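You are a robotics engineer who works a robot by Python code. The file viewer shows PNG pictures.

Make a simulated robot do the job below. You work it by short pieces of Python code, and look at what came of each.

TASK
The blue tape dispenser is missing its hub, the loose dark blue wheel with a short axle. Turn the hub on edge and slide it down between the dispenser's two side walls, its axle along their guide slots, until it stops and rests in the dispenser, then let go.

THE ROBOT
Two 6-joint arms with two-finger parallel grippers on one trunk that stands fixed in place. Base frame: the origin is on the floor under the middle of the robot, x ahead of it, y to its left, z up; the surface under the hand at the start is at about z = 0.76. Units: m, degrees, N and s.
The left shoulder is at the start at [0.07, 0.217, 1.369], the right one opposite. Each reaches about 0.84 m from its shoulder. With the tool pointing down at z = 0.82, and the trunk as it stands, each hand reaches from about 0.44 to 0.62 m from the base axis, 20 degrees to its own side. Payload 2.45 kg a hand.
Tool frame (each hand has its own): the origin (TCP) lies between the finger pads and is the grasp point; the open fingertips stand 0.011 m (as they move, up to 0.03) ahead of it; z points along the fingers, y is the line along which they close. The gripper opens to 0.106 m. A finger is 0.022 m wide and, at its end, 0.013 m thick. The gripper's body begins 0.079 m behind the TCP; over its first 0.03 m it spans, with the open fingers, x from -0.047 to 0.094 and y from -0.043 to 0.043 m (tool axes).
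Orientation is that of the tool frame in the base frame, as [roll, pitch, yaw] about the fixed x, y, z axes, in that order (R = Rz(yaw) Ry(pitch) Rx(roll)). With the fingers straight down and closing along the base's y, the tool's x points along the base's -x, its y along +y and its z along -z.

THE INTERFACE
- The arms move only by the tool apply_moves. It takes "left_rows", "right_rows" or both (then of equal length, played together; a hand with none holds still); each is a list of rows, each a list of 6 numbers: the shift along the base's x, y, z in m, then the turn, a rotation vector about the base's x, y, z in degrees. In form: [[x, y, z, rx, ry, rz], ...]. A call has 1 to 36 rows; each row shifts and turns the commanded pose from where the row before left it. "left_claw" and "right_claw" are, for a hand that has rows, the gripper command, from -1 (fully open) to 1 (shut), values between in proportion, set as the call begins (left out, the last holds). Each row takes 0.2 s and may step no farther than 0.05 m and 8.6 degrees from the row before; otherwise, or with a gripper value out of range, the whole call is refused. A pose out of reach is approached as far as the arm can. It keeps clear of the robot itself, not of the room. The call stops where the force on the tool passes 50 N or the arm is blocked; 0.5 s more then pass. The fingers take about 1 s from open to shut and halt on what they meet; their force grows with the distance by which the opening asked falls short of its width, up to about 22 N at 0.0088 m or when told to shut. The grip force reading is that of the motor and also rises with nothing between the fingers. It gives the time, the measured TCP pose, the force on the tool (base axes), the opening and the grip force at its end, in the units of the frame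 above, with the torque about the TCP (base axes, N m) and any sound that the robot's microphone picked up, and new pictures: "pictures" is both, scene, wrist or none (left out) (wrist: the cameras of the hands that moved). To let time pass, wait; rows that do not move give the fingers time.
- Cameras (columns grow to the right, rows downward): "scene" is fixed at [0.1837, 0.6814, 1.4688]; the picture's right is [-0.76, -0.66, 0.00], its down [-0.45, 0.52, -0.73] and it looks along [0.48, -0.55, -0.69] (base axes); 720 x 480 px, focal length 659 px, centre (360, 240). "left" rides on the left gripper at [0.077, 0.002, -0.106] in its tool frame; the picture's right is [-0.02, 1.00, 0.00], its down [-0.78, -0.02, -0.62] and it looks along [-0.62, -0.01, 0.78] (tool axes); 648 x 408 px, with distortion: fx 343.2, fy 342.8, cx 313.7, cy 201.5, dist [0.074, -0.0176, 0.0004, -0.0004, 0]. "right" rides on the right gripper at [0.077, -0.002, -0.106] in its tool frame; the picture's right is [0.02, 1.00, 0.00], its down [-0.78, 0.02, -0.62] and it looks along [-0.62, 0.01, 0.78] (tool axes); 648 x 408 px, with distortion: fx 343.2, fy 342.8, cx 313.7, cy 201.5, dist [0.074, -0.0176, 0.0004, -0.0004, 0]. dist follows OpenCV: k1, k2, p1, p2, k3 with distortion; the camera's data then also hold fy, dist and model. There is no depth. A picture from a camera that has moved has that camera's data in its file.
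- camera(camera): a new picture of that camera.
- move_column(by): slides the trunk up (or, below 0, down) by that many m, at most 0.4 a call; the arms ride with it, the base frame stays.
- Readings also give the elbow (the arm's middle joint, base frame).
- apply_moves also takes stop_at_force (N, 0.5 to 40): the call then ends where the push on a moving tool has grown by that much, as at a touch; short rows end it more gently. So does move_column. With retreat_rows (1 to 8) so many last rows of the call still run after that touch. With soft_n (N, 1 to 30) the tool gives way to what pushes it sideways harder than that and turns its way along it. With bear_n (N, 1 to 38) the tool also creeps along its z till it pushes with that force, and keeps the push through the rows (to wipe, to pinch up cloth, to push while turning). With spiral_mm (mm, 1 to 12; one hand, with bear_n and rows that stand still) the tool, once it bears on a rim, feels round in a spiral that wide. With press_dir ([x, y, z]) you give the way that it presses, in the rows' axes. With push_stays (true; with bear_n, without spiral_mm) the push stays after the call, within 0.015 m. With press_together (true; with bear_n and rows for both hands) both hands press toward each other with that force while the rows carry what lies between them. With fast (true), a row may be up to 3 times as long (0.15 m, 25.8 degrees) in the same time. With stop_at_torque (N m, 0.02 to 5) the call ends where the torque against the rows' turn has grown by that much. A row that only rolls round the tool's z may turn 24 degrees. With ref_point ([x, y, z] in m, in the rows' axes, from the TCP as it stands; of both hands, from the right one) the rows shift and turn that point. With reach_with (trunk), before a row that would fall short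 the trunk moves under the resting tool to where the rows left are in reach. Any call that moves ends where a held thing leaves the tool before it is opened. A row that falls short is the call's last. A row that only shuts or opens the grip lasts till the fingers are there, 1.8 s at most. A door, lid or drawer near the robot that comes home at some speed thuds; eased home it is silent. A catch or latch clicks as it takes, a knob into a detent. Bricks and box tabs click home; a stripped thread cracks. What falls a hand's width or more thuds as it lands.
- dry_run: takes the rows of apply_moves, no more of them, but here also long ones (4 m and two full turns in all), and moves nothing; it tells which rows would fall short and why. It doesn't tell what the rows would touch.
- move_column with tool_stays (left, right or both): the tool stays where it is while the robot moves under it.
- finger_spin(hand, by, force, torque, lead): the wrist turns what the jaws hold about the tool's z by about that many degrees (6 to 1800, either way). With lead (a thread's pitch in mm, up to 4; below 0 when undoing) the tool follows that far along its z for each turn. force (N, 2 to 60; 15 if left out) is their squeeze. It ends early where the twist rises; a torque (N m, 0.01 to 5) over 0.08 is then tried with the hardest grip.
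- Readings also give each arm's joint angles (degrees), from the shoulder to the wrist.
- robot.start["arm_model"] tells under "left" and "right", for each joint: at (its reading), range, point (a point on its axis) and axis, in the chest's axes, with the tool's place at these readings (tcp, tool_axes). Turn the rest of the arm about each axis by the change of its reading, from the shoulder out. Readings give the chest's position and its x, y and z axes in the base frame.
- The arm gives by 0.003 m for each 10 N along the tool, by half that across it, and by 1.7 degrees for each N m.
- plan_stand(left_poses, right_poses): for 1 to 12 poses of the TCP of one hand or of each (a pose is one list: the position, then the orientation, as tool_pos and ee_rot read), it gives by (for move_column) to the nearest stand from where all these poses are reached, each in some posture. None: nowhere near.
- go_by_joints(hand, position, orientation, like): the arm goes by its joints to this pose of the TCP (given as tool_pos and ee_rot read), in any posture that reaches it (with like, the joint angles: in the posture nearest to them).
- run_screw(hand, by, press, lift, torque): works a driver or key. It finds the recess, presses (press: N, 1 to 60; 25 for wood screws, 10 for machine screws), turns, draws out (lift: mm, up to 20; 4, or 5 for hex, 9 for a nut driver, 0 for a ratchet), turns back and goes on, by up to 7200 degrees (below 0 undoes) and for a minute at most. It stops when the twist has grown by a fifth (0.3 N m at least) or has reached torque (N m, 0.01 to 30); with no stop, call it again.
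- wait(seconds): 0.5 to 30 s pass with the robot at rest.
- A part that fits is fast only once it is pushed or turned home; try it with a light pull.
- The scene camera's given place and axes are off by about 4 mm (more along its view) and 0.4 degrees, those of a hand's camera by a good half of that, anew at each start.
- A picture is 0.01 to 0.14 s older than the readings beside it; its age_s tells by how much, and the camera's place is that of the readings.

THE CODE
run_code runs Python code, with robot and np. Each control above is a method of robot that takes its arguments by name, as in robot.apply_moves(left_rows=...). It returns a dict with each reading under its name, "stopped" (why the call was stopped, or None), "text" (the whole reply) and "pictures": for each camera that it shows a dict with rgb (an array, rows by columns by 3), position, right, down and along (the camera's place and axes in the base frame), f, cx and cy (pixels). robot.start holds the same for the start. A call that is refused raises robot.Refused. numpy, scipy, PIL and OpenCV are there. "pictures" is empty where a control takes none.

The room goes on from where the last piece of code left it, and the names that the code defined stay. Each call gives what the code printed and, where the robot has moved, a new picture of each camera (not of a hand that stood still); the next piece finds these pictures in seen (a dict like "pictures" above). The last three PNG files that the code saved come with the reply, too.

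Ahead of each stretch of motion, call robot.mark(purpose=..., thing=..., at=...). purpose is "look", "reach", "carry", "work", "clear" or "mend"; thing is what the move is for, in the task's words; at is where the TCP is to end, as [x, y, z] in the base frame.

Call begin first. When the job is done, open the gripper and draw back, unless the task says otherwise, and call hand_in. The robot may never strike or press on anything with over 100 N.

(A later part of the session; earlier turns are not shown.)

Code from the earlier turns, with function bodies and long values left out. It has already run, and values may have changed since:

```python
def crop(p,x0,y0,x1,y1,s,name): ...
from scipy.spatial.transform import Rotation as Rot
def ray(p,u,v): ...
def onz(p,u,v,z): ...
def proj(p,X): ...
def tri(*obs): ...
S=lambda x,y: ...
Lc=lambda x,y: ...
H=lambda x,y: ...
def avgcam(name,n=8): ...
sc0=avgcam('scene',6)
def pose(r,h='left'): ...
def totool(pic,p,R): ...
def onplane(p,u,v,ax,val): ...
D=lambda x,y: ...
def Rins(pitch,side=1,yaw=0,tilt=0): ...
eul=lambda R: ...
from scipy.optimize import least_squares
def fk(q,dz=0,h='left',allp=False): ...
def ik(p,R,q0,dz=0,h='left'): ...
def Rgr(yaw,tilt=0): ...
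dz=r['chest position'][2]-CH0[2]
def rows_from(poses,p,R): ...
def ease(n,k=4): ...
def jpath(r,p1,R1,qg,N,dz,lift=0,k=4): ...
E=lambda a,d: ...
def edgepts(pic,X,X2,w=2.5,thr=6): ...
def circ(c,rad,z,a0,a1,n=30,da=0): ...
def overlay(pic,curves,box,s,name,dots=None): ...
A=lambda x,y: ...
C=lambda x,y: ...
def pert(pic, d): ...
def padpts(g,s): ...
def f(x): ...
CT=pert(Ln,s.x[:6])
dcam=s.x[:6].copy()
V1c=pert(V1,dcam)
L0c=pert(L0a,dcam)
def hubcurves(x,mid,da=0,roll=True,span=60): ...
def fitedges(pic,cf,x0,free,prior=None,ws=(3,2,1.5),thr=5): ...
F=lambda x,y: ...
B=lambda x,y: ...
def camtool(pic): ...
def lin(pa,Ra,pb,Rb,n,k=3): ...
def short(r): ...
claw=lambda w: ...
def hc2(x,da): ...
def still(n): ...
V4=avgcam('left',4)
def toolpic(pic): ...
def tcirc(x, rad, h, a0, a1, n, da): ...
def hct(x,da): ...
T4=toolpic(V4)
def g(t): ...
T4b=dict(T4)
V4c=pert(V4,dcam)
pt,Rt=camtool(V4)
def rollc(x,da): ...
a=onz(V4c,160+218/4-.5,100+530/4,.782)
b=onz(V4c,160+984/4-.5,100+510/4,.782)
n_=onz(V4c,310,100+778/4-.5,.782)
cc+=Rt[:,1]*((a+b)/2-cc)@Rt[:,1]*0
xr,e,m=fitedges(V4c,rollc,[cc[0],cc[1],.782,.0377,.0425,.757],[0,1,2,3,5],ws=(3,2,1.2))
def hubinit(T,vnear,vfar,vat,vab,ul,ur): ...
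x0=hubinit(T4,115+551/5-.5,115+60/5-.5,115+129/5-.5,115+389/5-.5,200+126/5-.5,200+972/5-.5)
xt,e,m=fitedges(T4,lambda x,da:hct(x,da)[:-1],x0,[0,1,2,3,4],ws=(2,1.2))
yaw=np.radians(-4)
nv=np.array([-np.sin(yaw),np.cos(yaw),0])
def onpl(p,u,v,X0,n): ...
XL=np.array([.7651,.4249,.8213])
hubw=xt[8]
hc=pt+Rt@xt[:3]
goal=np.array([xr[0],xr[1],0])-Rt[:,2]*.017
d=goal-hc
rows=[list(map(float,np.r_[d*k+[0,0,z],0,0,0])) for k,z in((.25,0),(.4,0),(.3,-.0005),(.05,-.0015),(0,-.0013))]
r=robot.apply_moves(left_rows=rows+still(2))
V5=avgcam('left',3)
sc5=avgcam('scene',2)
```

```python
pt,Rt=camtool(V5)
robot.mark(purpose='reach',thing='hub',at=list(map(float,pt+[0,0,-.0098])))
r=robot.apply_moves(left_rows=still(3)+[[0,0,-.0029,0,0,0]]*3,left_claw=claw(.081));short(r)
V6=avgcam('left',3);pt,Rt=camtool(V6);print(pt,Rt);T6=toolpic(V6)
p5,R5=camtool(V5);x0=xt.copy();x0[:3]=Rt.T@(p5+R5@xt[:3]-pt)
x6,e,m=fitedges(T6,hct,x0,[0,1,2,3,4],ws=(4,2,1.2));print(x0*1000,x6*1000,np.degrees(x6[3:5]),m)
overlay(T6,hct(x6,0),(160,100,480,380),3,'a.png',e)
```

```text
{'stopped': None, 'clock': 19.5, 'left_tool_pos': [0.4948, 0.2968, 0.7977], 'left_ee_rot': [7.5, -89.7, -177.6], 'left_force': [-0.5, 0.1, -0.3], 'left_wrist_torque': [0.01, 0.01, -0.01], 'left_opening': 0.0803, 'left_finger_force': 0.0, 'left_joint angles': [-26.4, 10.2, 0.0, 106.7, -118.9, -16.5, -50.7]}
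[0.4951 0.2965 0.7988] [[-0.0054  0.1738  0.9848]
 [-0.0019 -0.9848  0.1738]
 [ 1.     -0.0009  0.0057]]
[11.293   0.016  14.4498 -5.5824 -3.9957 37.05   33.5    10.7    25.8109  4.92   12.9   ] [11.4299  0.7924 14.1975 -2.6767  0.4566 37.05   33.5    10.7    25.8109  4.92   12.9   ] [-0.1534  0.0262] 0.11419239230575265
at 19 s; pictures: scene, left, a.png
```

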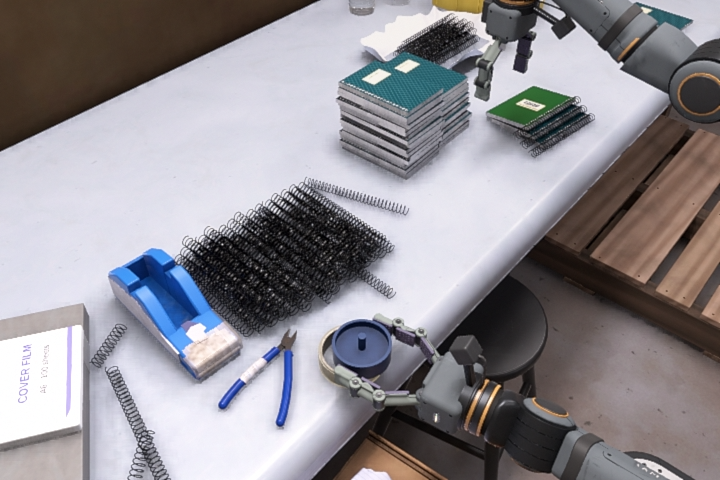

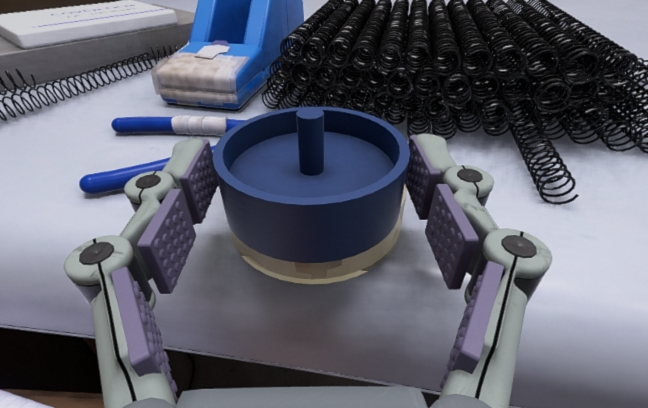

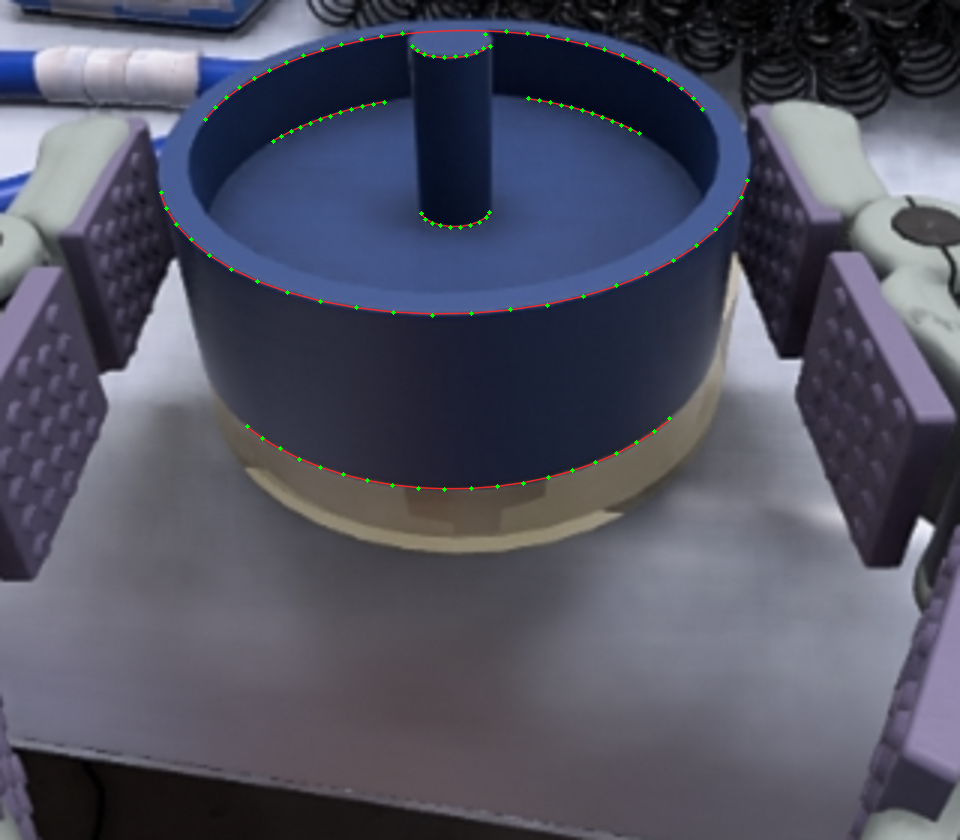

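```python
dlt=Rt@[0,.0006,0]+[0,0,-.0009]
robot.mark(purpose='reach',thing='hub',at=list(map(float,pt+dlt)))
r=robot.apply_moves(left_rows=[list(map(float,np.r_[dlt,0,0,0]))]+still(2),left_claw=1);short(r)
V7=avgcam('left',3);pt,Rt=camtool(V7);print(pt,Rt);T7=toolpic(V7)
x0=x6.copy();x0[0]+=.0007;x0[1]=0
x7,e,m=fitedges(T7,hct,x0,[0,1,2,3,4],ws=(4,2,1.2));print(x7*1000,np.degrees(x7[3:5]),m)
overlay(T7,hct(x7,0),(160,90,480,380),3,'a.png',e)
HC=x7[:3]-[hubw/2,0,0]
h0=pt+Rt@HC;h1=np.array([.772,.4075,.897])
ctrl=np.array([h0,h0+[0,0,.11],h0*.45+h1*.55+[0,0,.08],h1])
bez=lambda s:(1-s)**3*ctrl[0]+3*s*(1-s)**2*ctrl[1]+3*s*s*(1-s)*ctrl[2]+s**3*ctrl[3]
poses=[];q=np.array(r['left_joint angles'])
sm=lambda t:(lambda u:u*u*(3-2*u))(np.clip(t,0,1))
for s in ease(26,4):
    R=Rgr(10-14*sm((s-.15)/.85),45*sm((s-.08)/.92))@E('z',-90*sm((s-.12)/.88))
    p=bez(s)-R@HC;poses.append((p,R));q,e=ik(p,R,q,dz)
    low=min((p+R@[x,y,z])[2] for x in(-.012,.012) for y in(-.058,.058) for z in(.024,-.06))
    print(bez(s),q.round(0),round(low,3),(p-R[:,2]*.217).round(3))
rows=rows_from(poses,pt,Rt);print(np.max([np.linalg.norm(x[3:]) for x in rows]),np.abs(R-Rins(45,1,-4)).max())
print(robot.dry_run(left_rows=rows+[[0,0,-.012,0,0,0]]*6)['text'])
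```

```text
{'stopped': None, 'clock': 20.6, 'left_tool_pos': [0.4942, 0.2943, 0.7973], 'left_ee_rot': [23.1, -89.7, 166.8], 'left_force': [0.4, 0.5, 0.7], 'left_mean force': [0.31, 0.29, 0.31], 'left_wrist_torque': [-0.03, -0.02, -0.02], 'left_opening': 0.0736, 'left_finger_force': 21.9, 'left_joint angles': [-26.4, 9.9, 0.0, 106.7, -119.0, -16.3, -50.8]}
[0.4955 0.2949 0.7975] [[-0.0015  0.1746  0.9846]
 [-0.0006 -0.9846  0.1746]
 [ 1.     -0.0003  0.0016]]
[12.3491  0.0151 14.5901 -2.1936  1.1687 37.05   33.5    10.7    25.8109  4.92   12.9   ] [-0.1257  0.067 ] 0.1946826218072158
[0.51   0.2975 0.8005] [ -26.   10.    0.  107. -115.  -16.  -55.] 0.789 [0.282 0.257 0.801]
[0.5104 0.2977 0.8074] [ -26.   11.    0.  108. -111.  -16.  -59.] 0.796 [0.282 0.257 0.808]
[0.5117 0.2982 0.8174] [ -26.   11.    0.  110. -104.  -15.  -65.] 0.806 [0.284 0.258 0.818]
[0.5148 0.2995 0.8298] [-26.  12.   0. 112. -94. -15. -74.] 0.818 [0.287 0.259 0.831]
[0.5193 0.3014 0.8413] [-26.  14.   0. 114. -81. -16. -86.] 0.829 [0.291 0.261 0.845]
[0.5252 0.3039 0.8519] [-25.  15.   0. 116. -67. -17. -97.] 0.838 [0.297 0.264 0.86 ]
[0.5323 0.3069 0.8616] [ -23.   18.    0.  118.  -52.  -19. -107.] 0.845 [0.304 0.268 0.877]
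[0.5406 0.3103 0.8704] [ -22.   21.    0.  119.  -40.  -22. -113.] 0.85 [0.313 0.274 0.893]
[0.55   0.3143 0.8783] [ -20.   24.    0.  120.  -29.  -26. -116.] 0.854 [0.323 0.281 0.911]
[0.5604 0.3186 0.8853] [ -17.   27.    0.  121.  -20.  -30. -116.] 0.856 [0.335 0.288 0.928]
[0.5717 0.3234 0.8915] [ -14.   31.    0.  120.  -11.  -34. -115.] 0.857 [0.348 0.297 0.946]
[0.5838 0.3285 0.8968] [ -10.   33.    0.  119.   -2.  -38. -114.] 0.857 [0.363 0.306 0.963]
[0.5967 0.3339 0.9013] [  -6.   35.    0.  118.    6.  -41. -113.] 0.857 [0.379 0.316 0.979]
[0.6103 0.3396 0.905 ] [  -2.   36.    0.  115.   13.  -45. -112.] 0.857 [0.397 0.326 0.995]
[0.6244 0.3455 0.9079] [   3.   36.    0.  112.   19.  -49. -111.] 0.858 [0.417 0.336 1.009]
[0.6391 0.3517 0.9099] [   8.   35.    0.  108.   24.  -53. -110.] 0.858 [0.437 0.346 1.023]
[0.6542 0.358  0.9112] [  13.   34.    0.  103.   28.  -57. -109.] 0.858 [0.458 0.356 1.034]
[0.6696 0.3645 0.9117] [  19.   32.    0.   98.   30.  -60. -107.] 0.859 [0.48  0.366 1.044]
[0.6852 0.3711 0.9115] [  24.   30.    0.   92.   31.  -63. -106.] 0.859 [0.502 0.376 1.052]
[0.701  0.3777 0.9104] [  29.   29.    0.   86.   31.  -65. -106.] 0.859 [0.523 0.385 1.059]
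[0.7169 0.3844 0.9087] [  34.   27.    0.   79.   31.  -66. -105.] 0.858 [0.544 0.393 1.063]
[0.7328 0.3911 0.9062] [  39.   26.    0.   72.   31.  -66. -106.] 0.857 [0.565 0.402 1.065]
[0.7486 0.3977 0.9031] [  44.   25.    0.   64.   30.  -65. -107.] 0.855 [0.583 0.409 1.065]
[0.7604 0.4026 0.9002] [  48.   24.    0.   58.   30.  -64. -108.] 0.852 [0.597 0.414 1.064]
[0.7681 0.4059 0.8981] [  50.   23.    0.   53.   29.  -62. -110.] 0.85 [0.605 0.418 1.062]
[0.772  0.4075 0.897 ] [  51.   23.    0.   51.   29.  -62. -111.] 0.849 [0.609 0.419 1.061]
7.066307428352517 2.220446049250313e-16
every row is in reach
at 21 s; pictures: scene, left, a.png
```

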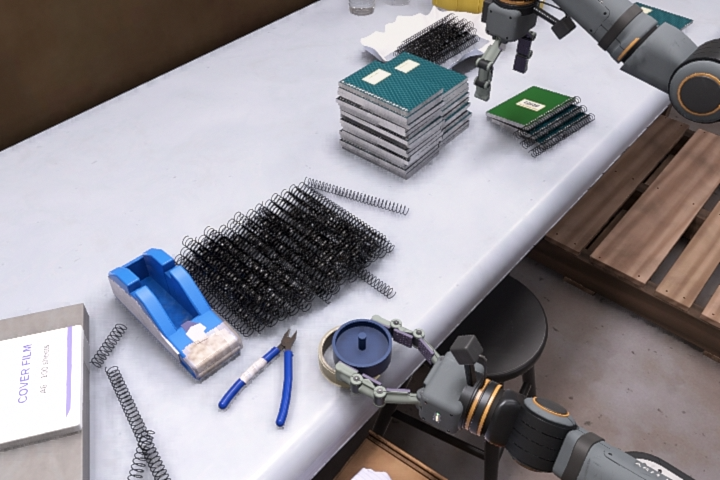

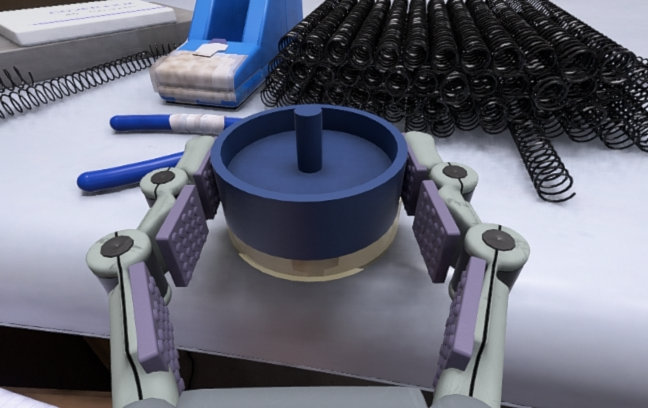

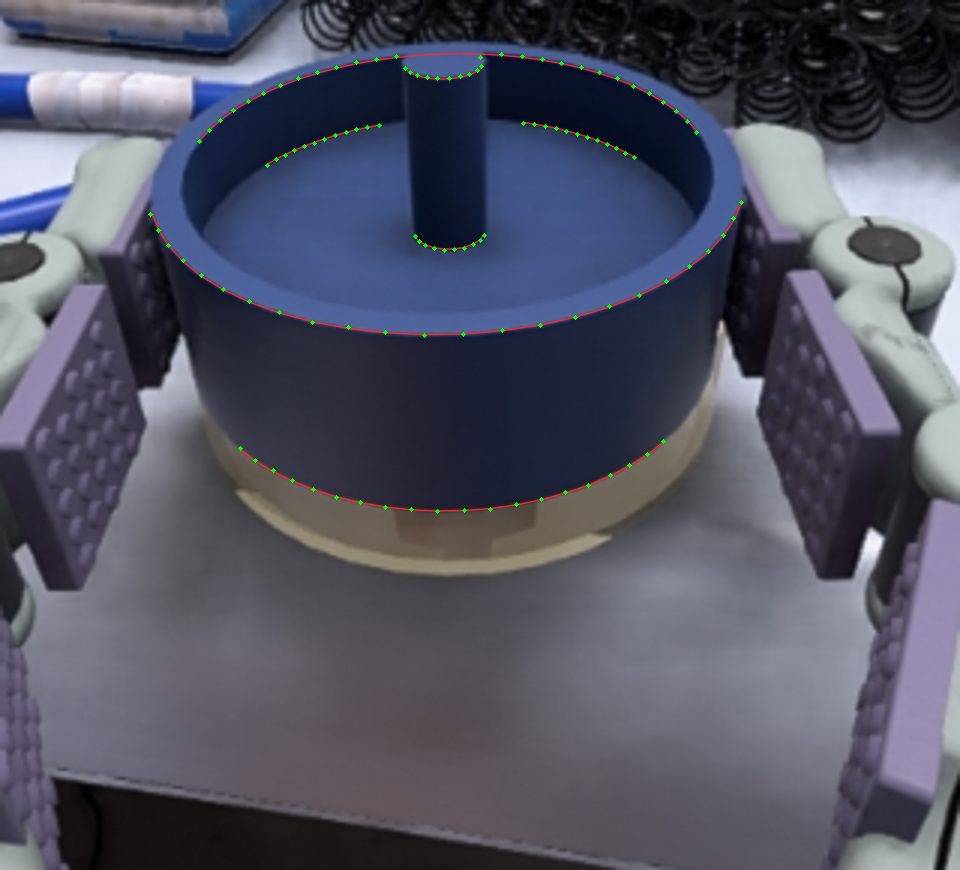

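```python
robot.mark(purpose='carry',thing='hub',at=list(map(float,np.array([.772,.4075,.826])-Rins(45,1,-4)@HC)))
r=robot.apply_moves(left_rows=rows);short(r)
V8=avgcam('left',5);pt,Rt=camtool(V8);print(pt,Rt,pt+Rt@HC);sc8=avgcam('scene',4)
x8,e,m=fitedges(toolpic(V8),hct,x7,[0,1,2,3,4],ws=(3,2,1.2));print(x8*1000,np.degrees(x8[3:5]),m)
crop(V8,0,0,648,408,2,'a.png');crop(sc8,60,170,280,400,4,'c.png')
```

```text
{'stopped': None, 'clock': 26.7, 'left_tool_pos': [0.7612, 0.4095, 0.9052], 'left_ee_rot': [135.0, 0.0, 86.3], 'left_force': [-1.0, 0.6, 0.4], 'left_wrist_torque': [0.01, 0.01, -0.02], 'left_opening': 0.0736, 'left_finger_force': 21.9, 'left_joint angles': [49.2, 23.4, 0.0, 54.8, 29.4, -62.7, -108.9]}
[0.7601 0.4096 0.9059] [[ 0.0662  0.7073  0.7038]
 [ 0.9978 -0.0463 -0.0472]
 [-0.0008  0.7054 -0.7088]] [0.7703 0.4083 0.8956]
[12.5255  0.0244 14.636  -2.2478  1.622  37.05   33.5    10.7    25.8109  4.92   12.9   ] [-0.1288  0.0929] 0.20530263235926632
at 27 s; pictures: scene, left, a.png, c.png
```

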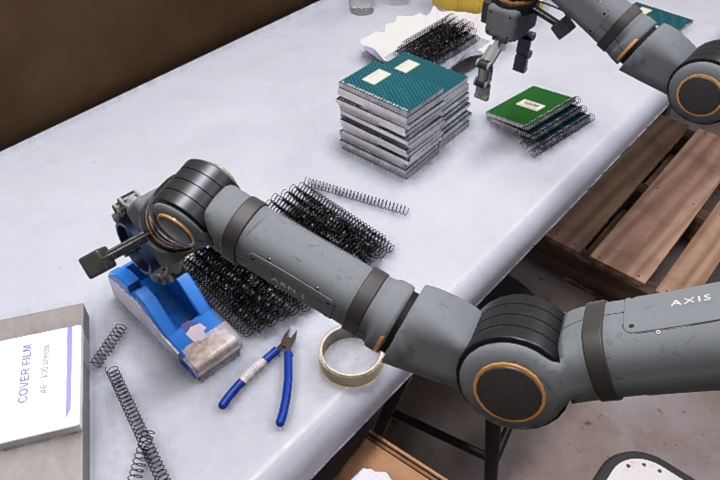

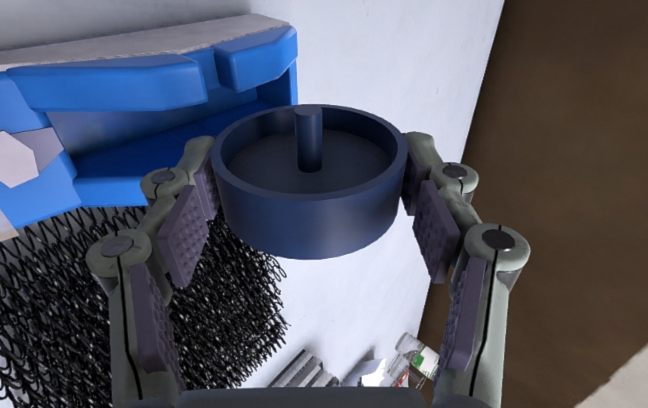

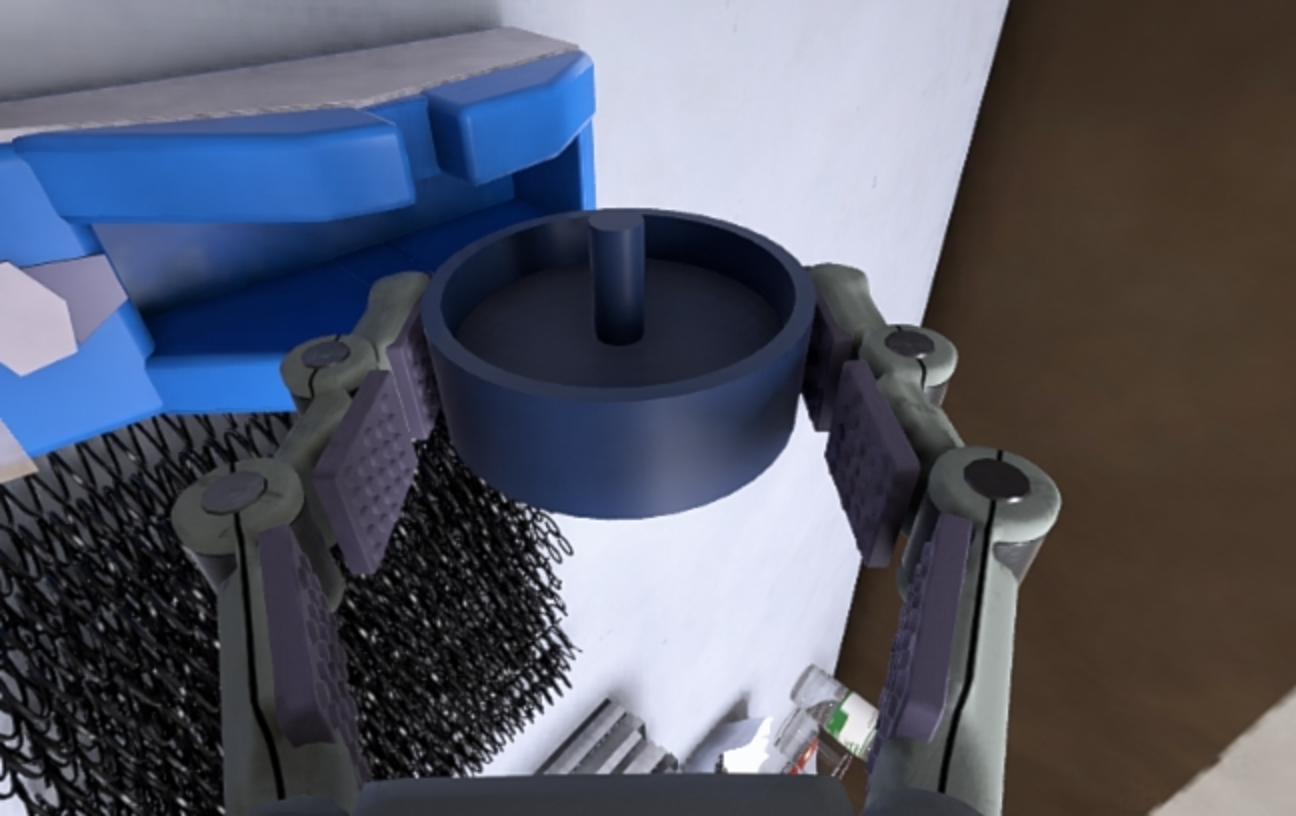

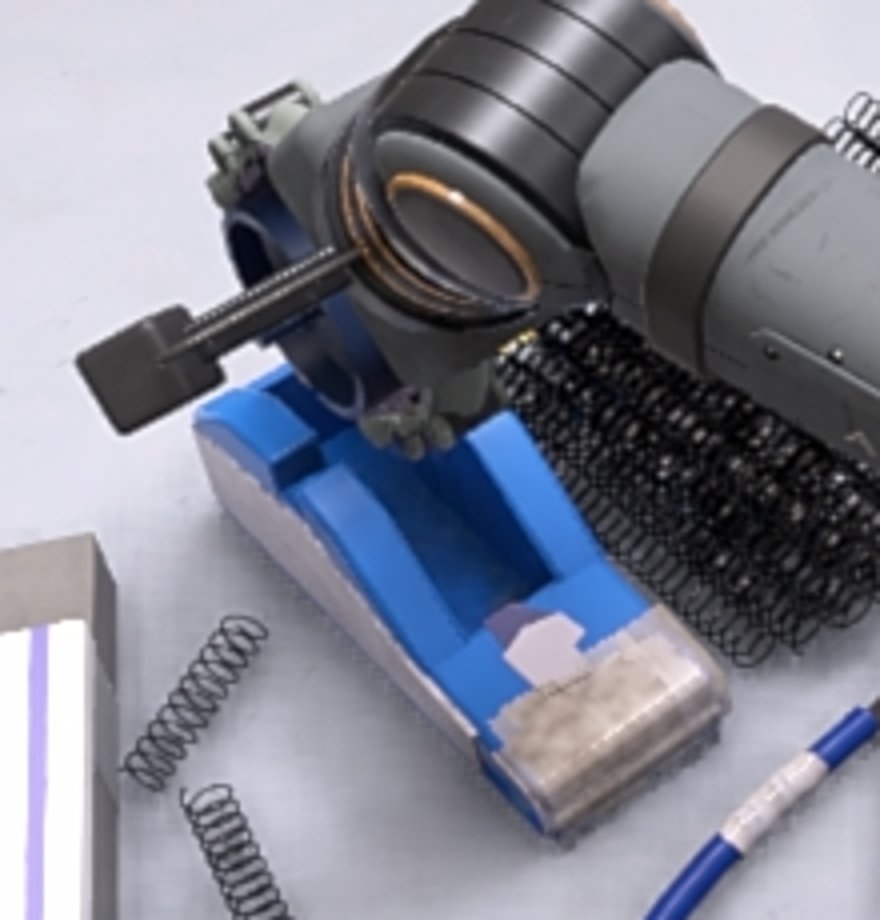

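```python
V8c=pert(V8,dcam)
names=['x','y','z','yaw','g','w','s','top','ku','kz','ru','deck','floor','rku','rkz','eu','ez','cu','top2']
m0=np.array([.7725,.4075,.8213,np.radians(-4),.017,.034,.0075,.013,-.028,.008,-.066,-.025,-.0475,.032,.015,.06,.0,.06,.014])
def dl(m):
    x,y,z,yaw,g,w,s,top,ku,kz,ru,deck,fl,rku,rkz,eu,ez,cu,top2=m;L={}
    for n,v in(('Li',g),('Lo',w),('Ri',-g),('Ro',-w)):
        pr=[(ru,v,deck),(ku,v,kz),(-s,v,top),(-s,v,0),(s,v,0),(s,v,top2),(rku,v,rkz),(eu,v,ez)]
        for k,a,b in zip(['slope','ftop','sf','sfloor','sr','rtop','rslope'],pr[:-1],pr[1:]):L[n+k]=(a,b)
    for n,sg in(('L',1),('R',-1)):
        L[n+'floor']=((ru,sg*g,fl),(cu,sg*g,fl))
        for k,u,h in(('xsr',s,0),('xft',-s,top),('xrt',s,top2),('xroot',ru,deck)):L[n+k]=((u,sg*g,h),(u,sg*w,h))
    L['rear']=((cu,g,fl),(cu,-g,fl))
    R=E('z',np.degrees(yaw));return {k:np.array(v)@R.T+m[:3] for k,v in L.items()}
seg=lambda ab,t0=0,t1=1,n=8:ab[0]+np.linspace(t0,t1,n)[:,None]*(ab[1]-ab[0])
def gam(p,g=.7):
    q=dict(p);q['rgb']=(255*(p['rgb']/255.)**g).astype(np.uint8);return q
overlay(gam(V8c),[seg(v) for v in dl(m0).values()],(0,0,320,230),4,'a.png')
crop(gam(V8),140,10,310,150,7,'b.png')
overlay(V1c,[seg(v) for v in dl(m0).values()],(195,0,310,90),9,'c.png')
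```

```text
at 27 s; pictures: a.png, b.png, c.png
```

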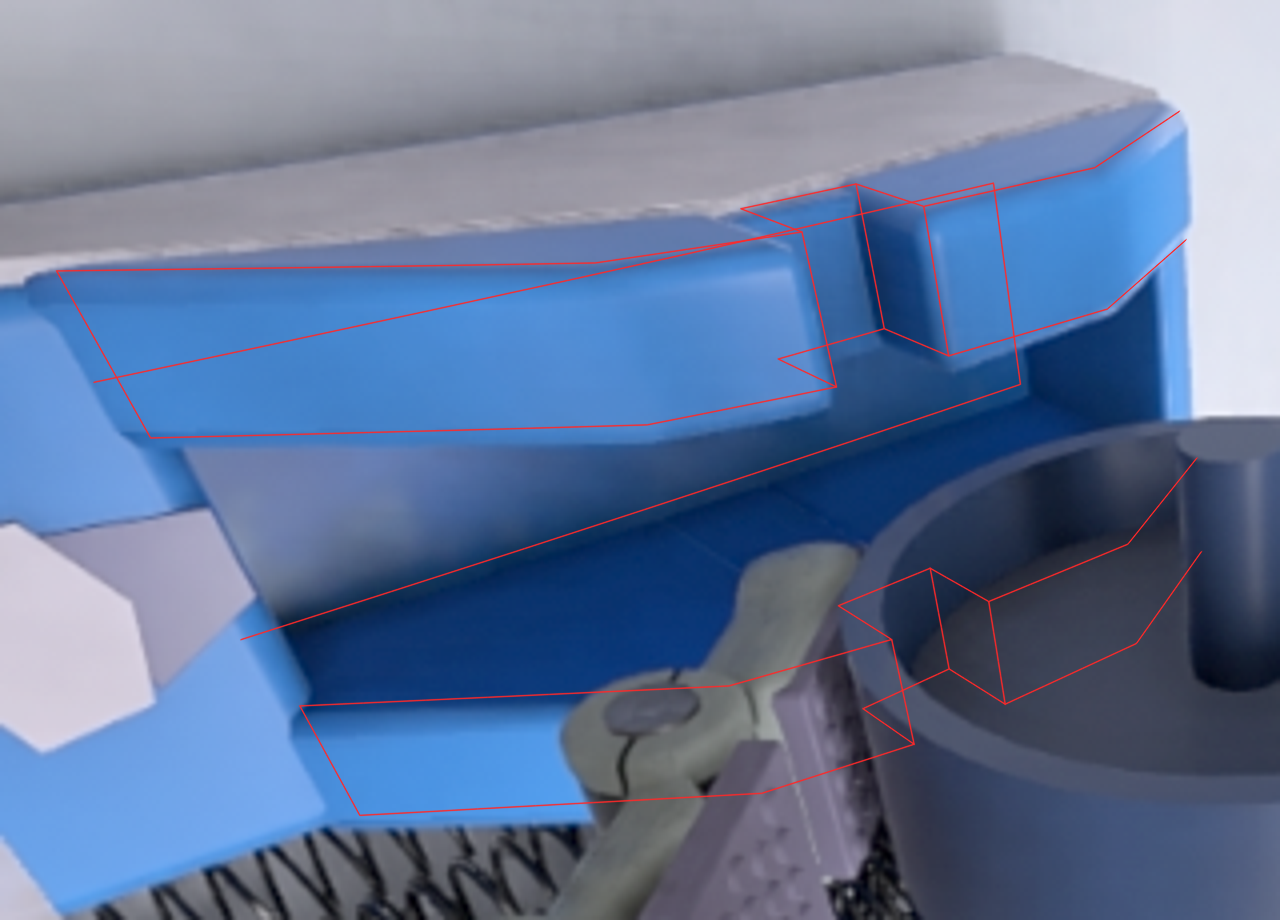

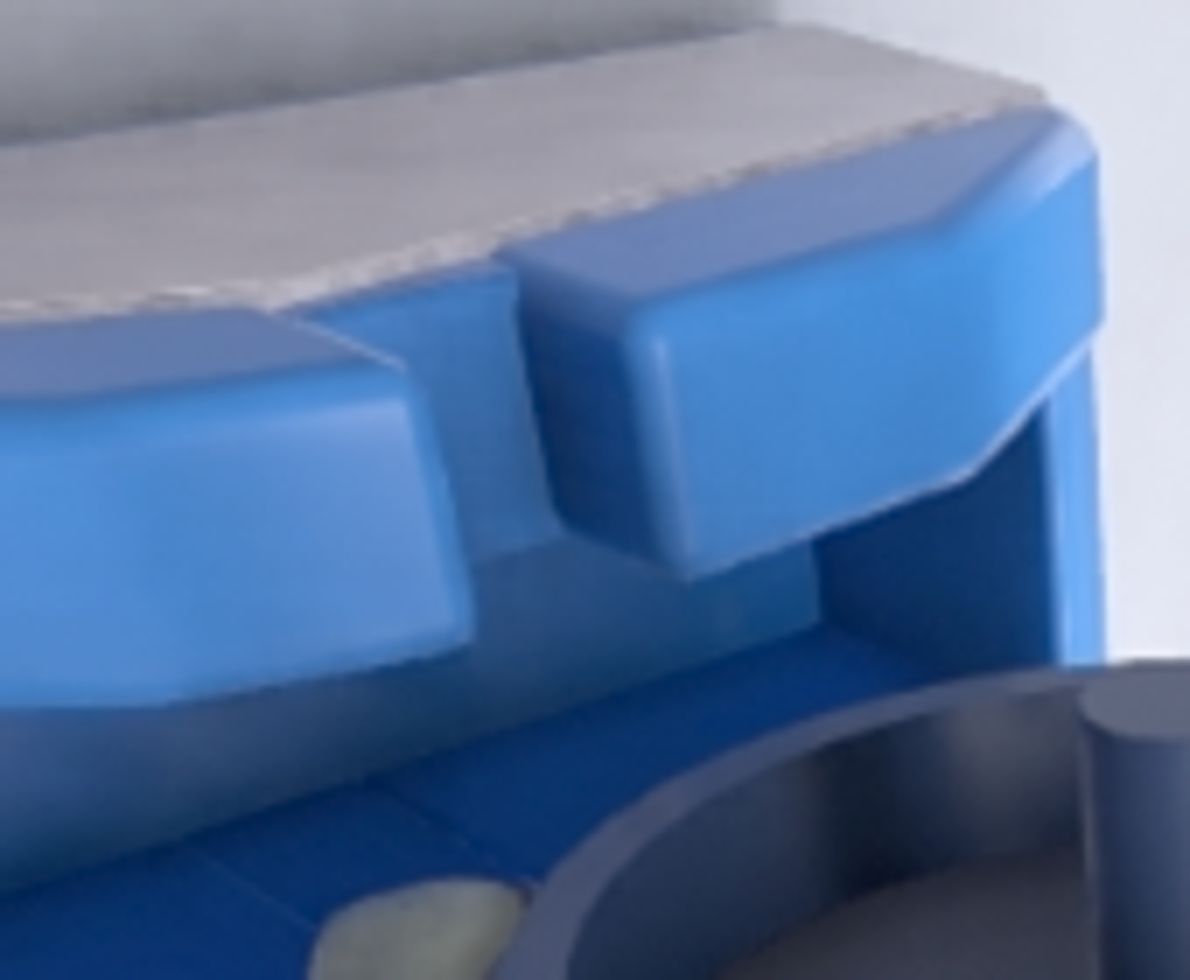

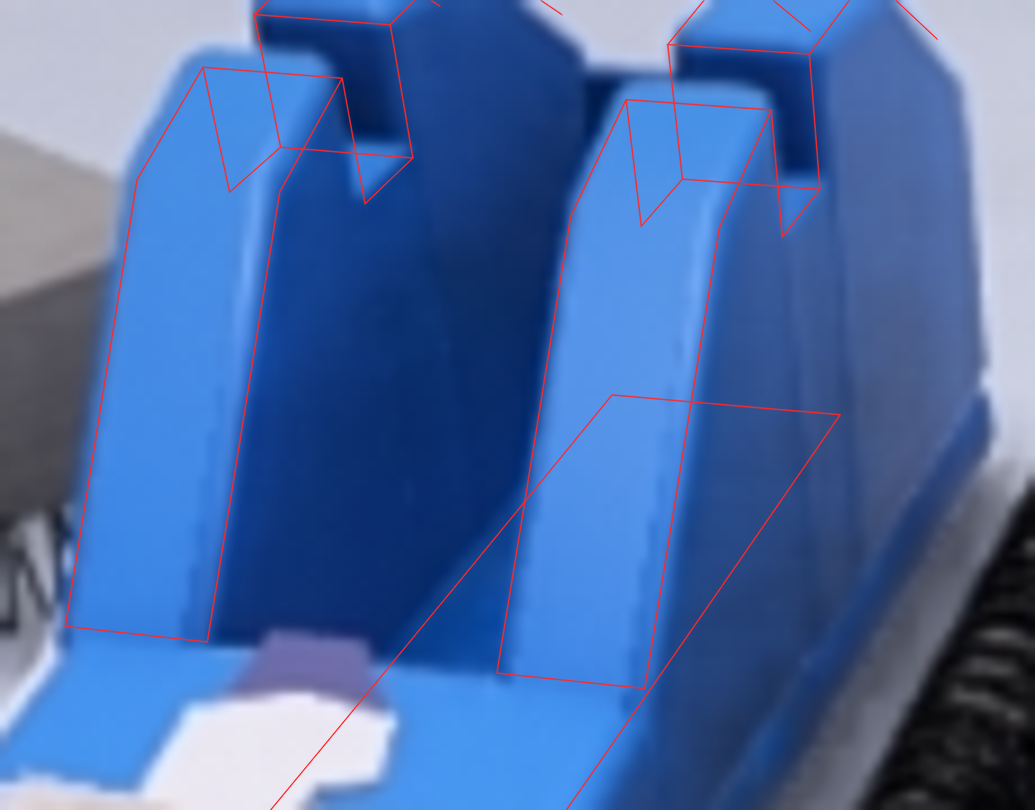

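```python
RR=.002
def dl2(m):
    # sharp lines, and (name+'*') axes of the rounded edges
    L=dl(m);x,y,z,yaw,g,w,s,top,ku,kz,ru,deck,fl,rku,rkz,eu,ez,cu,top2=m;R=E('z',np.degrees(yaw))
    U,V,W=R.T
    for n,sv in(('Li',1),('Lo',-1),('Ri',-1),('Ro',1)):
        for k in['slope','ftop','sf','sr','rtop','rslope']:
            a,b=L[n+k];t=(b-a)/np.linalg.norm(b-a);inw=U*(t@W)-W*(t@U)
            L[n+k+'*']=L[n+k]+RR*(inw+sv*V)
    for n in'LR':
        L[n+'xft*']=L[n+'xft']+RR*(-U-1.25*W);L[n+'xrt*']=L[n+'xrt']+RR*(U-W)
    return L
def P_(o,s,*pts):return [(o[0]+x/s-.5,o[1]+y/s-.5) for x,y in pts]
a_=lambda *p:P_((0,0),4,*p);b_=lambda *p:P_((140,10),7,*p);v_=lambda *p:P_((195,0),9,*p);l_=lambda *p:P_((535,150),8,*p);s_=lambda *p:P_((100,240),10,*p)
# (line, points, picture direction of the outside for silhouettes)
OBS={'v8':(V8c,[('Rfloor',a_((290,628),(1028,396))+b_((0,893),(825,622)),0),('Lisfloor',b_((475,560),(565,535)),0),('Lxsr',b_((519,310),(552,495)),0),('Lxft*',b_((420,390),(472,610)),(1,0)),('Lislope*',a_((200,446),(640,445)),(0,1)),('Liftop*',b_((200,702),(455,650)),(0,1)),('Lirtop*',b_((700,578),(965,480)),(0,1)),('Lisr*',b_((590,538),(675,577)),(0,1)),('Losf*',b_((290,316),(400,363)),(0,-1)),('Roslope*',a_((340,826),(590,822)),(0,1)),('rear',b_((815,545),(823,615)),0),('Risf',b_((190,850),(305,920)),0),('Risr',b_((385,785),(500,860)),0),('Losfloor',b_((320,313),(490,264)),0)]),
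'v1':(V1c,[('Loslope*',v_((122,185),(72,560)),(-1,0)),('Rislope*',v_((567,215),(512,670)),(-1,0)),('Lfloor',v_((400,655),(525,487)),0),('Lxft*',v_((210,47),(305,52)),(0,-1)),('Rxft*',v_((640,82),(750,87)),(0,-1)),('Lxsr',v_((360,143),(400,146)),0),('Rxsr',v_((790,175),(820,177)),0),('Lisfloor',v_((362,198),(410,150)),0),('Rosfloor',v_((792,232),(828,192)),0),('Lisf*',v_((337,80),(357,190)),(1,0)),('Rosf*',v_((775,115),(787,225)),(1,0)),('Risr*',v_((675,45),(678,70)),(-1,0)),('Losr*',v_((252,10),(256,40)),(-1,0))]),
'l0':(L0c,[('Rislope*',l_((275,170),(288,720)),(1,0)),('Riftop*',l_((283,750),(247,840)),(1,0)),('Lfloor',l_((435,170),(290,378)),0),('Lisfloor',l_((500,843),(460,888)),0),('Lisf*',l_((503,845),(585,928)),(0,1)),('Lxft*',l_((680,970),(810,975)),(0,1)),('Loftop*',l_((830,955),(900,820)),(1,0))]),
'sc':(sc0,[('Lislope*',s_((555,590),(745,880)),(1,0)),('Liftop*',s_((465,462),(540,565)),(1,0)),('Rfloor',s_((497,358),(925,775)),0),('Risfloor',s_((648,322),(708,382)),0),('rear',s_((410,405),(495,358)),0),('Roslope*',s_((905,355),(995,505)),(1,0)),('Roftop*',s_((810,255),(895,345)),(1,0)),('Lirtop*',s_((290,285),(390,385)),(1,0)),('Rortop*',s_((620,95),(735,195)),(1,0))])}
def resid(pic,obs,L):
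    out=[]
    for n,pts,o in obs:
        a,b=L[n];t=(b-a)/np.linalg.norm(b-a)
        for u,v in pts:
            c,d=ray(pic,u,v);nn=np.cross(d,t);nn/=np.linalg.norm(nn);dist=(c-a)@nn
            if o!=0:dist=dist*np.sign(nn@(o[0]*pic['right']+o[1]*pic['down']))-RR
            out.append(dist/np.linalg.norm((a+b)/2-c)*pic['f']/.5)
    return np.array(out)
def fitall(OBS,ref,m0):
    keys=[k for k in OBS if k!=ref];n=len(m0)
    def cams(x):
        C={ref:pert(OBS[ref][0],np.zeros(6))}
        for i,k in enumerate(keys):C[k]=pert(OBS[k][0],x[n+2+6*i:n+8+6*i])
        return C
    def f(x):
        L=dl2(x[:n]);C=cams(x);Rt_=Rot.from_rotvec([x[n],x[n+1],0]).as_matrix()
        Lr={k:(v-x[:3])@Rt_.T+x[:3] for k,v in L.items()}
        out=[resid(C[k],OBS[k][1],Lr if k==ref else L) for k in OBS]
        for i,k in enumerate(keys):
            d=x[n+2+6*i:n+8+6*i];out+=[d[:3]/(.006 if k=='sc' else .0015),d[3:]/np.radians(.5 if k=='sc' else .25)]
        sg=np.full(n,.006);sg[3]=.05
        return np.concatenate(out+[(x[:n]-m0)/sg,x[n:n+2]/np.radians(.25)])
    s=least_squares(f,np.r_[m0,np.zeros(2+6*len(keys))],x_scale=.001,loss='soft_l1')
    sd=np.sqrt(np.diag(np.linalg.inv(s.jac.T@s.jac)))
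    print({k:(round(float(v)*1000,1),round(float(e)*1000,1)) for k,v,e in zip(names,s.x,sd)},'yaw',np.degrees(s.x[3]),'tilt',np.degrees(s.x[n:n+2]),'rms',np.sqrt(np.mean(s.fun**2)))
    return s.x[:n],cams(s.x)
m1,C=fitall(OBS,'v8',m0)
for k in OBS:print(k,resid(C[k],OBS[k][1],dl2(m1)).round(1))
overlay(gam(V8c),[seg(v) for v in dl(m1).values()],(0,0,320,230),4,'a.png')
Rm=E('z',np.degrees(m1[3]));print('hub in disp',Rm.T@(pt+Rt@HC-m1[:3]),Rm.T@Rt[:,0])
```

```text
{'x': (770.9, 0.6), 'y': (405.7, 0.6), 'z': (821.4, 1.2), 'yaw': (-79.3, 3.4), 'g': (16.9, 0.2), 'w': (35.3, 0.2), 's': (7.9, 0.2), 'top': (15.5, 0.4), 'ku': (-28.9, 1.2), 'kz': (9.7, 0.9), 'ru': (-65.3, 4.4), 'deck': (-25.6, 4.2), 'floor': (-47.0, 0.6), 'rku': (31.9, 6.0), 'rkz': (13.2, 0.9), 'eu': (60.0, 6.0), 'ez': (0.0, 6.0), 'cu': (63.3, 0.8), 'top2': (15.3, 0.9)} yaw -4.544072322318584 tilt [0.1762 0.0366] rms 0.859940898171548
v8 [-2.7 -0.5 -0.  -0.2 -0.5 -0.4 -0.3 -0.8  0.6  1.6  0.5  0.3  1.2  0.1  0.6  0.1  0.2  0.8  0.7 -0.1 -0.7 -0.2  0.2  0.3 -3.1 -1.8 -5.  -2.6  1.6
 -1.3]
v1 [-0.3 -0.1  0.1 -1.6  1.2 -0.8 -0.2  0.2 -0.6 -0.2  0.2  0.2 -0.4 -0.4 -0.1 -0.4 -0.1  0.5  0.1  0.1 -0.6 -0.2  0.2  0.1  0.1  0.5]
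l0 [ 1.1 -0.1 -0.2 -0.4 -0.5  0.1 -0.2  0.1  0.5 -0.3  0.2 -0.1 -0.4 -0. ]
sc [-2.  -0.7 -0.2 -1.6 -0.2 -0.1  1.8  1.4 -0.2  0.2  1.1  0.7 -0.1  0.9  1.1  0.  -0.8 -1.4]
hub in disp [-0.0008  0.0026  0.0742] [-0.0131  0.9999 -0.0008]
at 27 s; pictures: a.png
```

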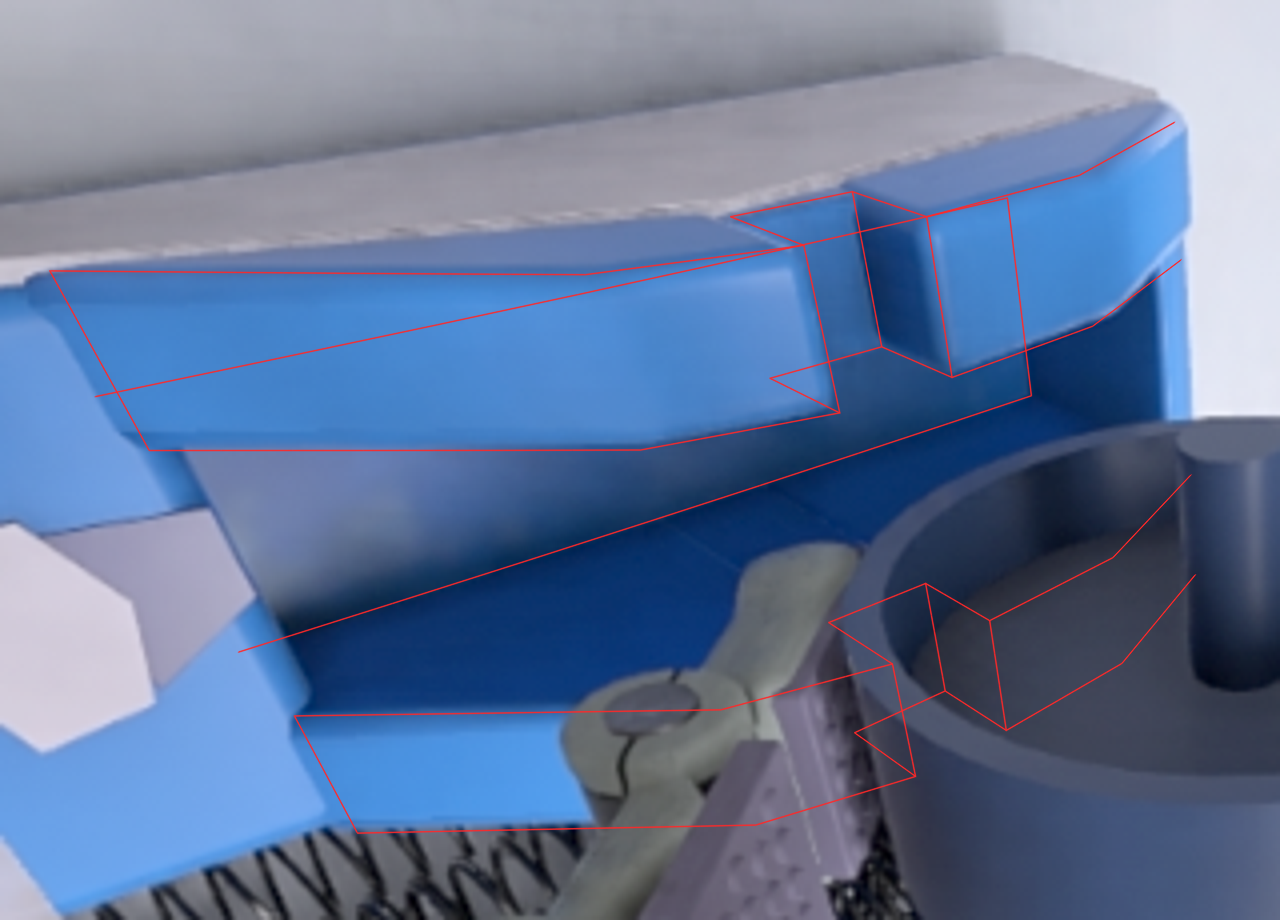

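```python
Ri=Rins(45,1,np.degrees(m1[3]))
hp=lambda h,du=0,dv=0:m1[:3]+Rm@[du,dv,h]-Ri@HC
poses=[((pt+hp(.068))/2,Rot.from_matrix([Rt,Ri]).mean().as_matrix())]+[(hp(h),Ri) for h in(.067,.062,.057,.052,.047,.042,.037,.032,.028,.026)]
robot.mark(purpose='carry',thing='hub',at=list(map(float,hp(.005))))
r=robot.apply_moves(left_rows=rows_from(poses,pt,Rt),stop_at_force=5);short(r)
V9=avgcam('left',5);pt,Rt=camtool(V9);V9c=pert(V9,dcam)
print('hub in disp',Rm.T@(pt+Rt@HC-m1[:3]),Rm.T@Rt[:,0])
overlay(gam(V9c),[seg(v) for k,v in dl(m1).items() if k[0]=='L' and k!='Lfloor'],(0,0,430,280),3,'a.png')
```

```text
{'stopped': None, 'clock': 29.4, 'left_tool_pos': [0.7609, 0.4064, 0.8588], 'left_ee_rot': [134.9, -0.1, 85.5], 'left_force': [0.2, 0.6, 0.9], 'left_wrist_torque': [0.0, 0.01, 0.0], 'left_opening': 0.0736, 'left_finger_force': 21.9, 'left_joint angles': [47.3, 22.3, 0.0, 49.8, 30.9, -56.1, -112.6]}
hub in disp [0.0004 0.     0.0272] [0.0006 1.     0.0047]
at 29 s; pictures: scene, left, a.png
```

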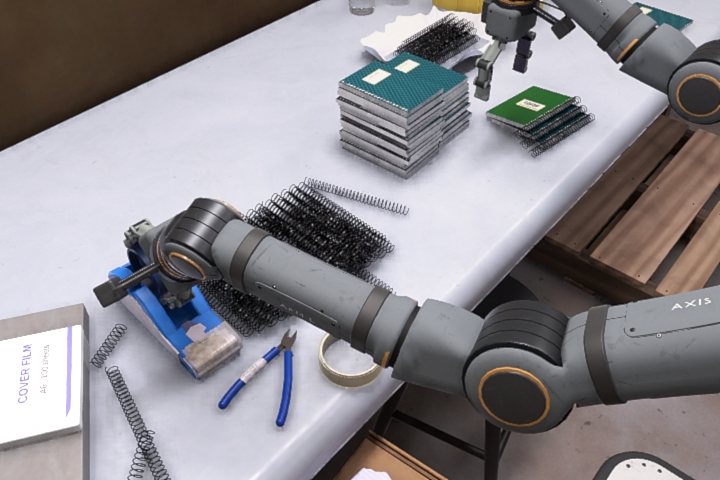

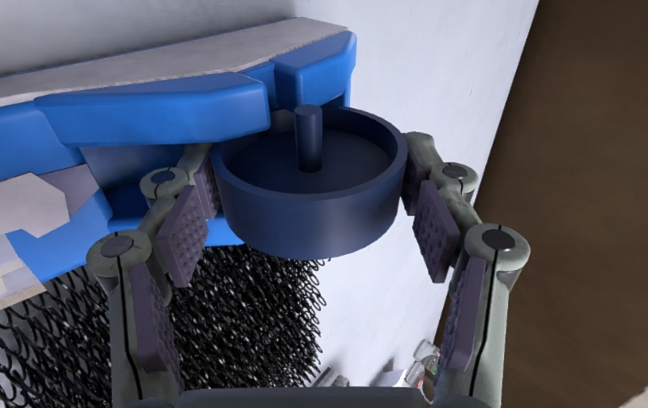

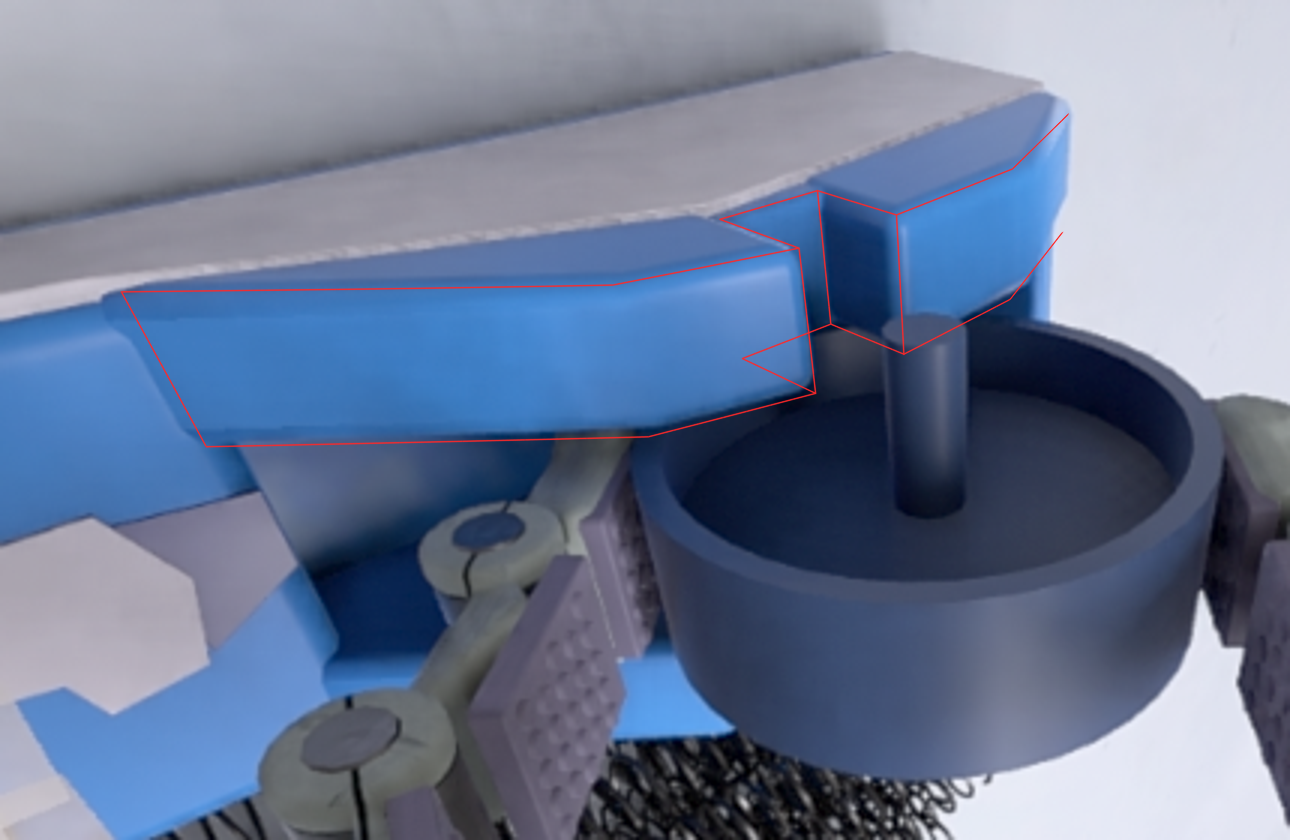

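```python
robot.mark(purpose='carry',thing='hub',at=list(map(float,hp(.005))))
rows=[[0,0,-k/1000,0,0,0] for k in(4,4,4,3,2.5,2,1,1,1,1,1,1)]
r=robot.apply_moves(left_rows=rows,stop_at_force=3);short(r)
V10=avgcam('left',5);pt,Rt=camtool(V10);V10c=pert(V10,dcam)
x10,e,m=fitedges(toolpic(V10),lambda x,da:[hct(x,da)[i] for i in(0,4,6)],x8,[0,1,2],ws=(2,1.2));print(x10*1000,m)
print('hub in disp',Rm.T@(pt+Rt@HC-m1[:3]),Rm.T@Rt[:,0])
overlay(gam(V10c),[seg(v) for k,v in dl(m1).items() if k[0]=='L' and k!='Lfloor'],(0,0,430,300),3,'a.png')
crop(gam(V10),240,40,400,200,6,'b.png')
```

```text
{'stopped': "stopped in row 11 (left hand): the force on the tool changed by as much as was asked; the commanded pose now lies on the row's line, as far along as the tool got", 'clock': 32.2, 'left_tool_pos': [0.7605, 0.4065, 0.8377], 'left_ee_rot': [134.8, -0.1, 85.6], 'left_force': [-0.3, 0.3, 2.3], 'left_wrist_torque': [-0.02, -0.01, -0.05], 'left_opening': 0.0736, 'left_finger_force': 21.3, 'left_joint angles': [47.0, 21.8, 0.0, 46.6, 31.6, -52.8, -114.3]}
stopped in row 11 (left hand): the force on the tool changed by as much as was asked; the commanded pose now lies on the row's line, as far along as the tool got
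[12.6925  0.0331 14.4889 -2.2478  1.622  37.05   33.5    10.7    25.8109  4.92   12.9   ] 0.18810238637989948
hub in disp [ 0.0002 -0.0009  0.0051] [0.0001 1.     0.0035]
at 32 s; pictures: scene, left, a.png, b.png
```

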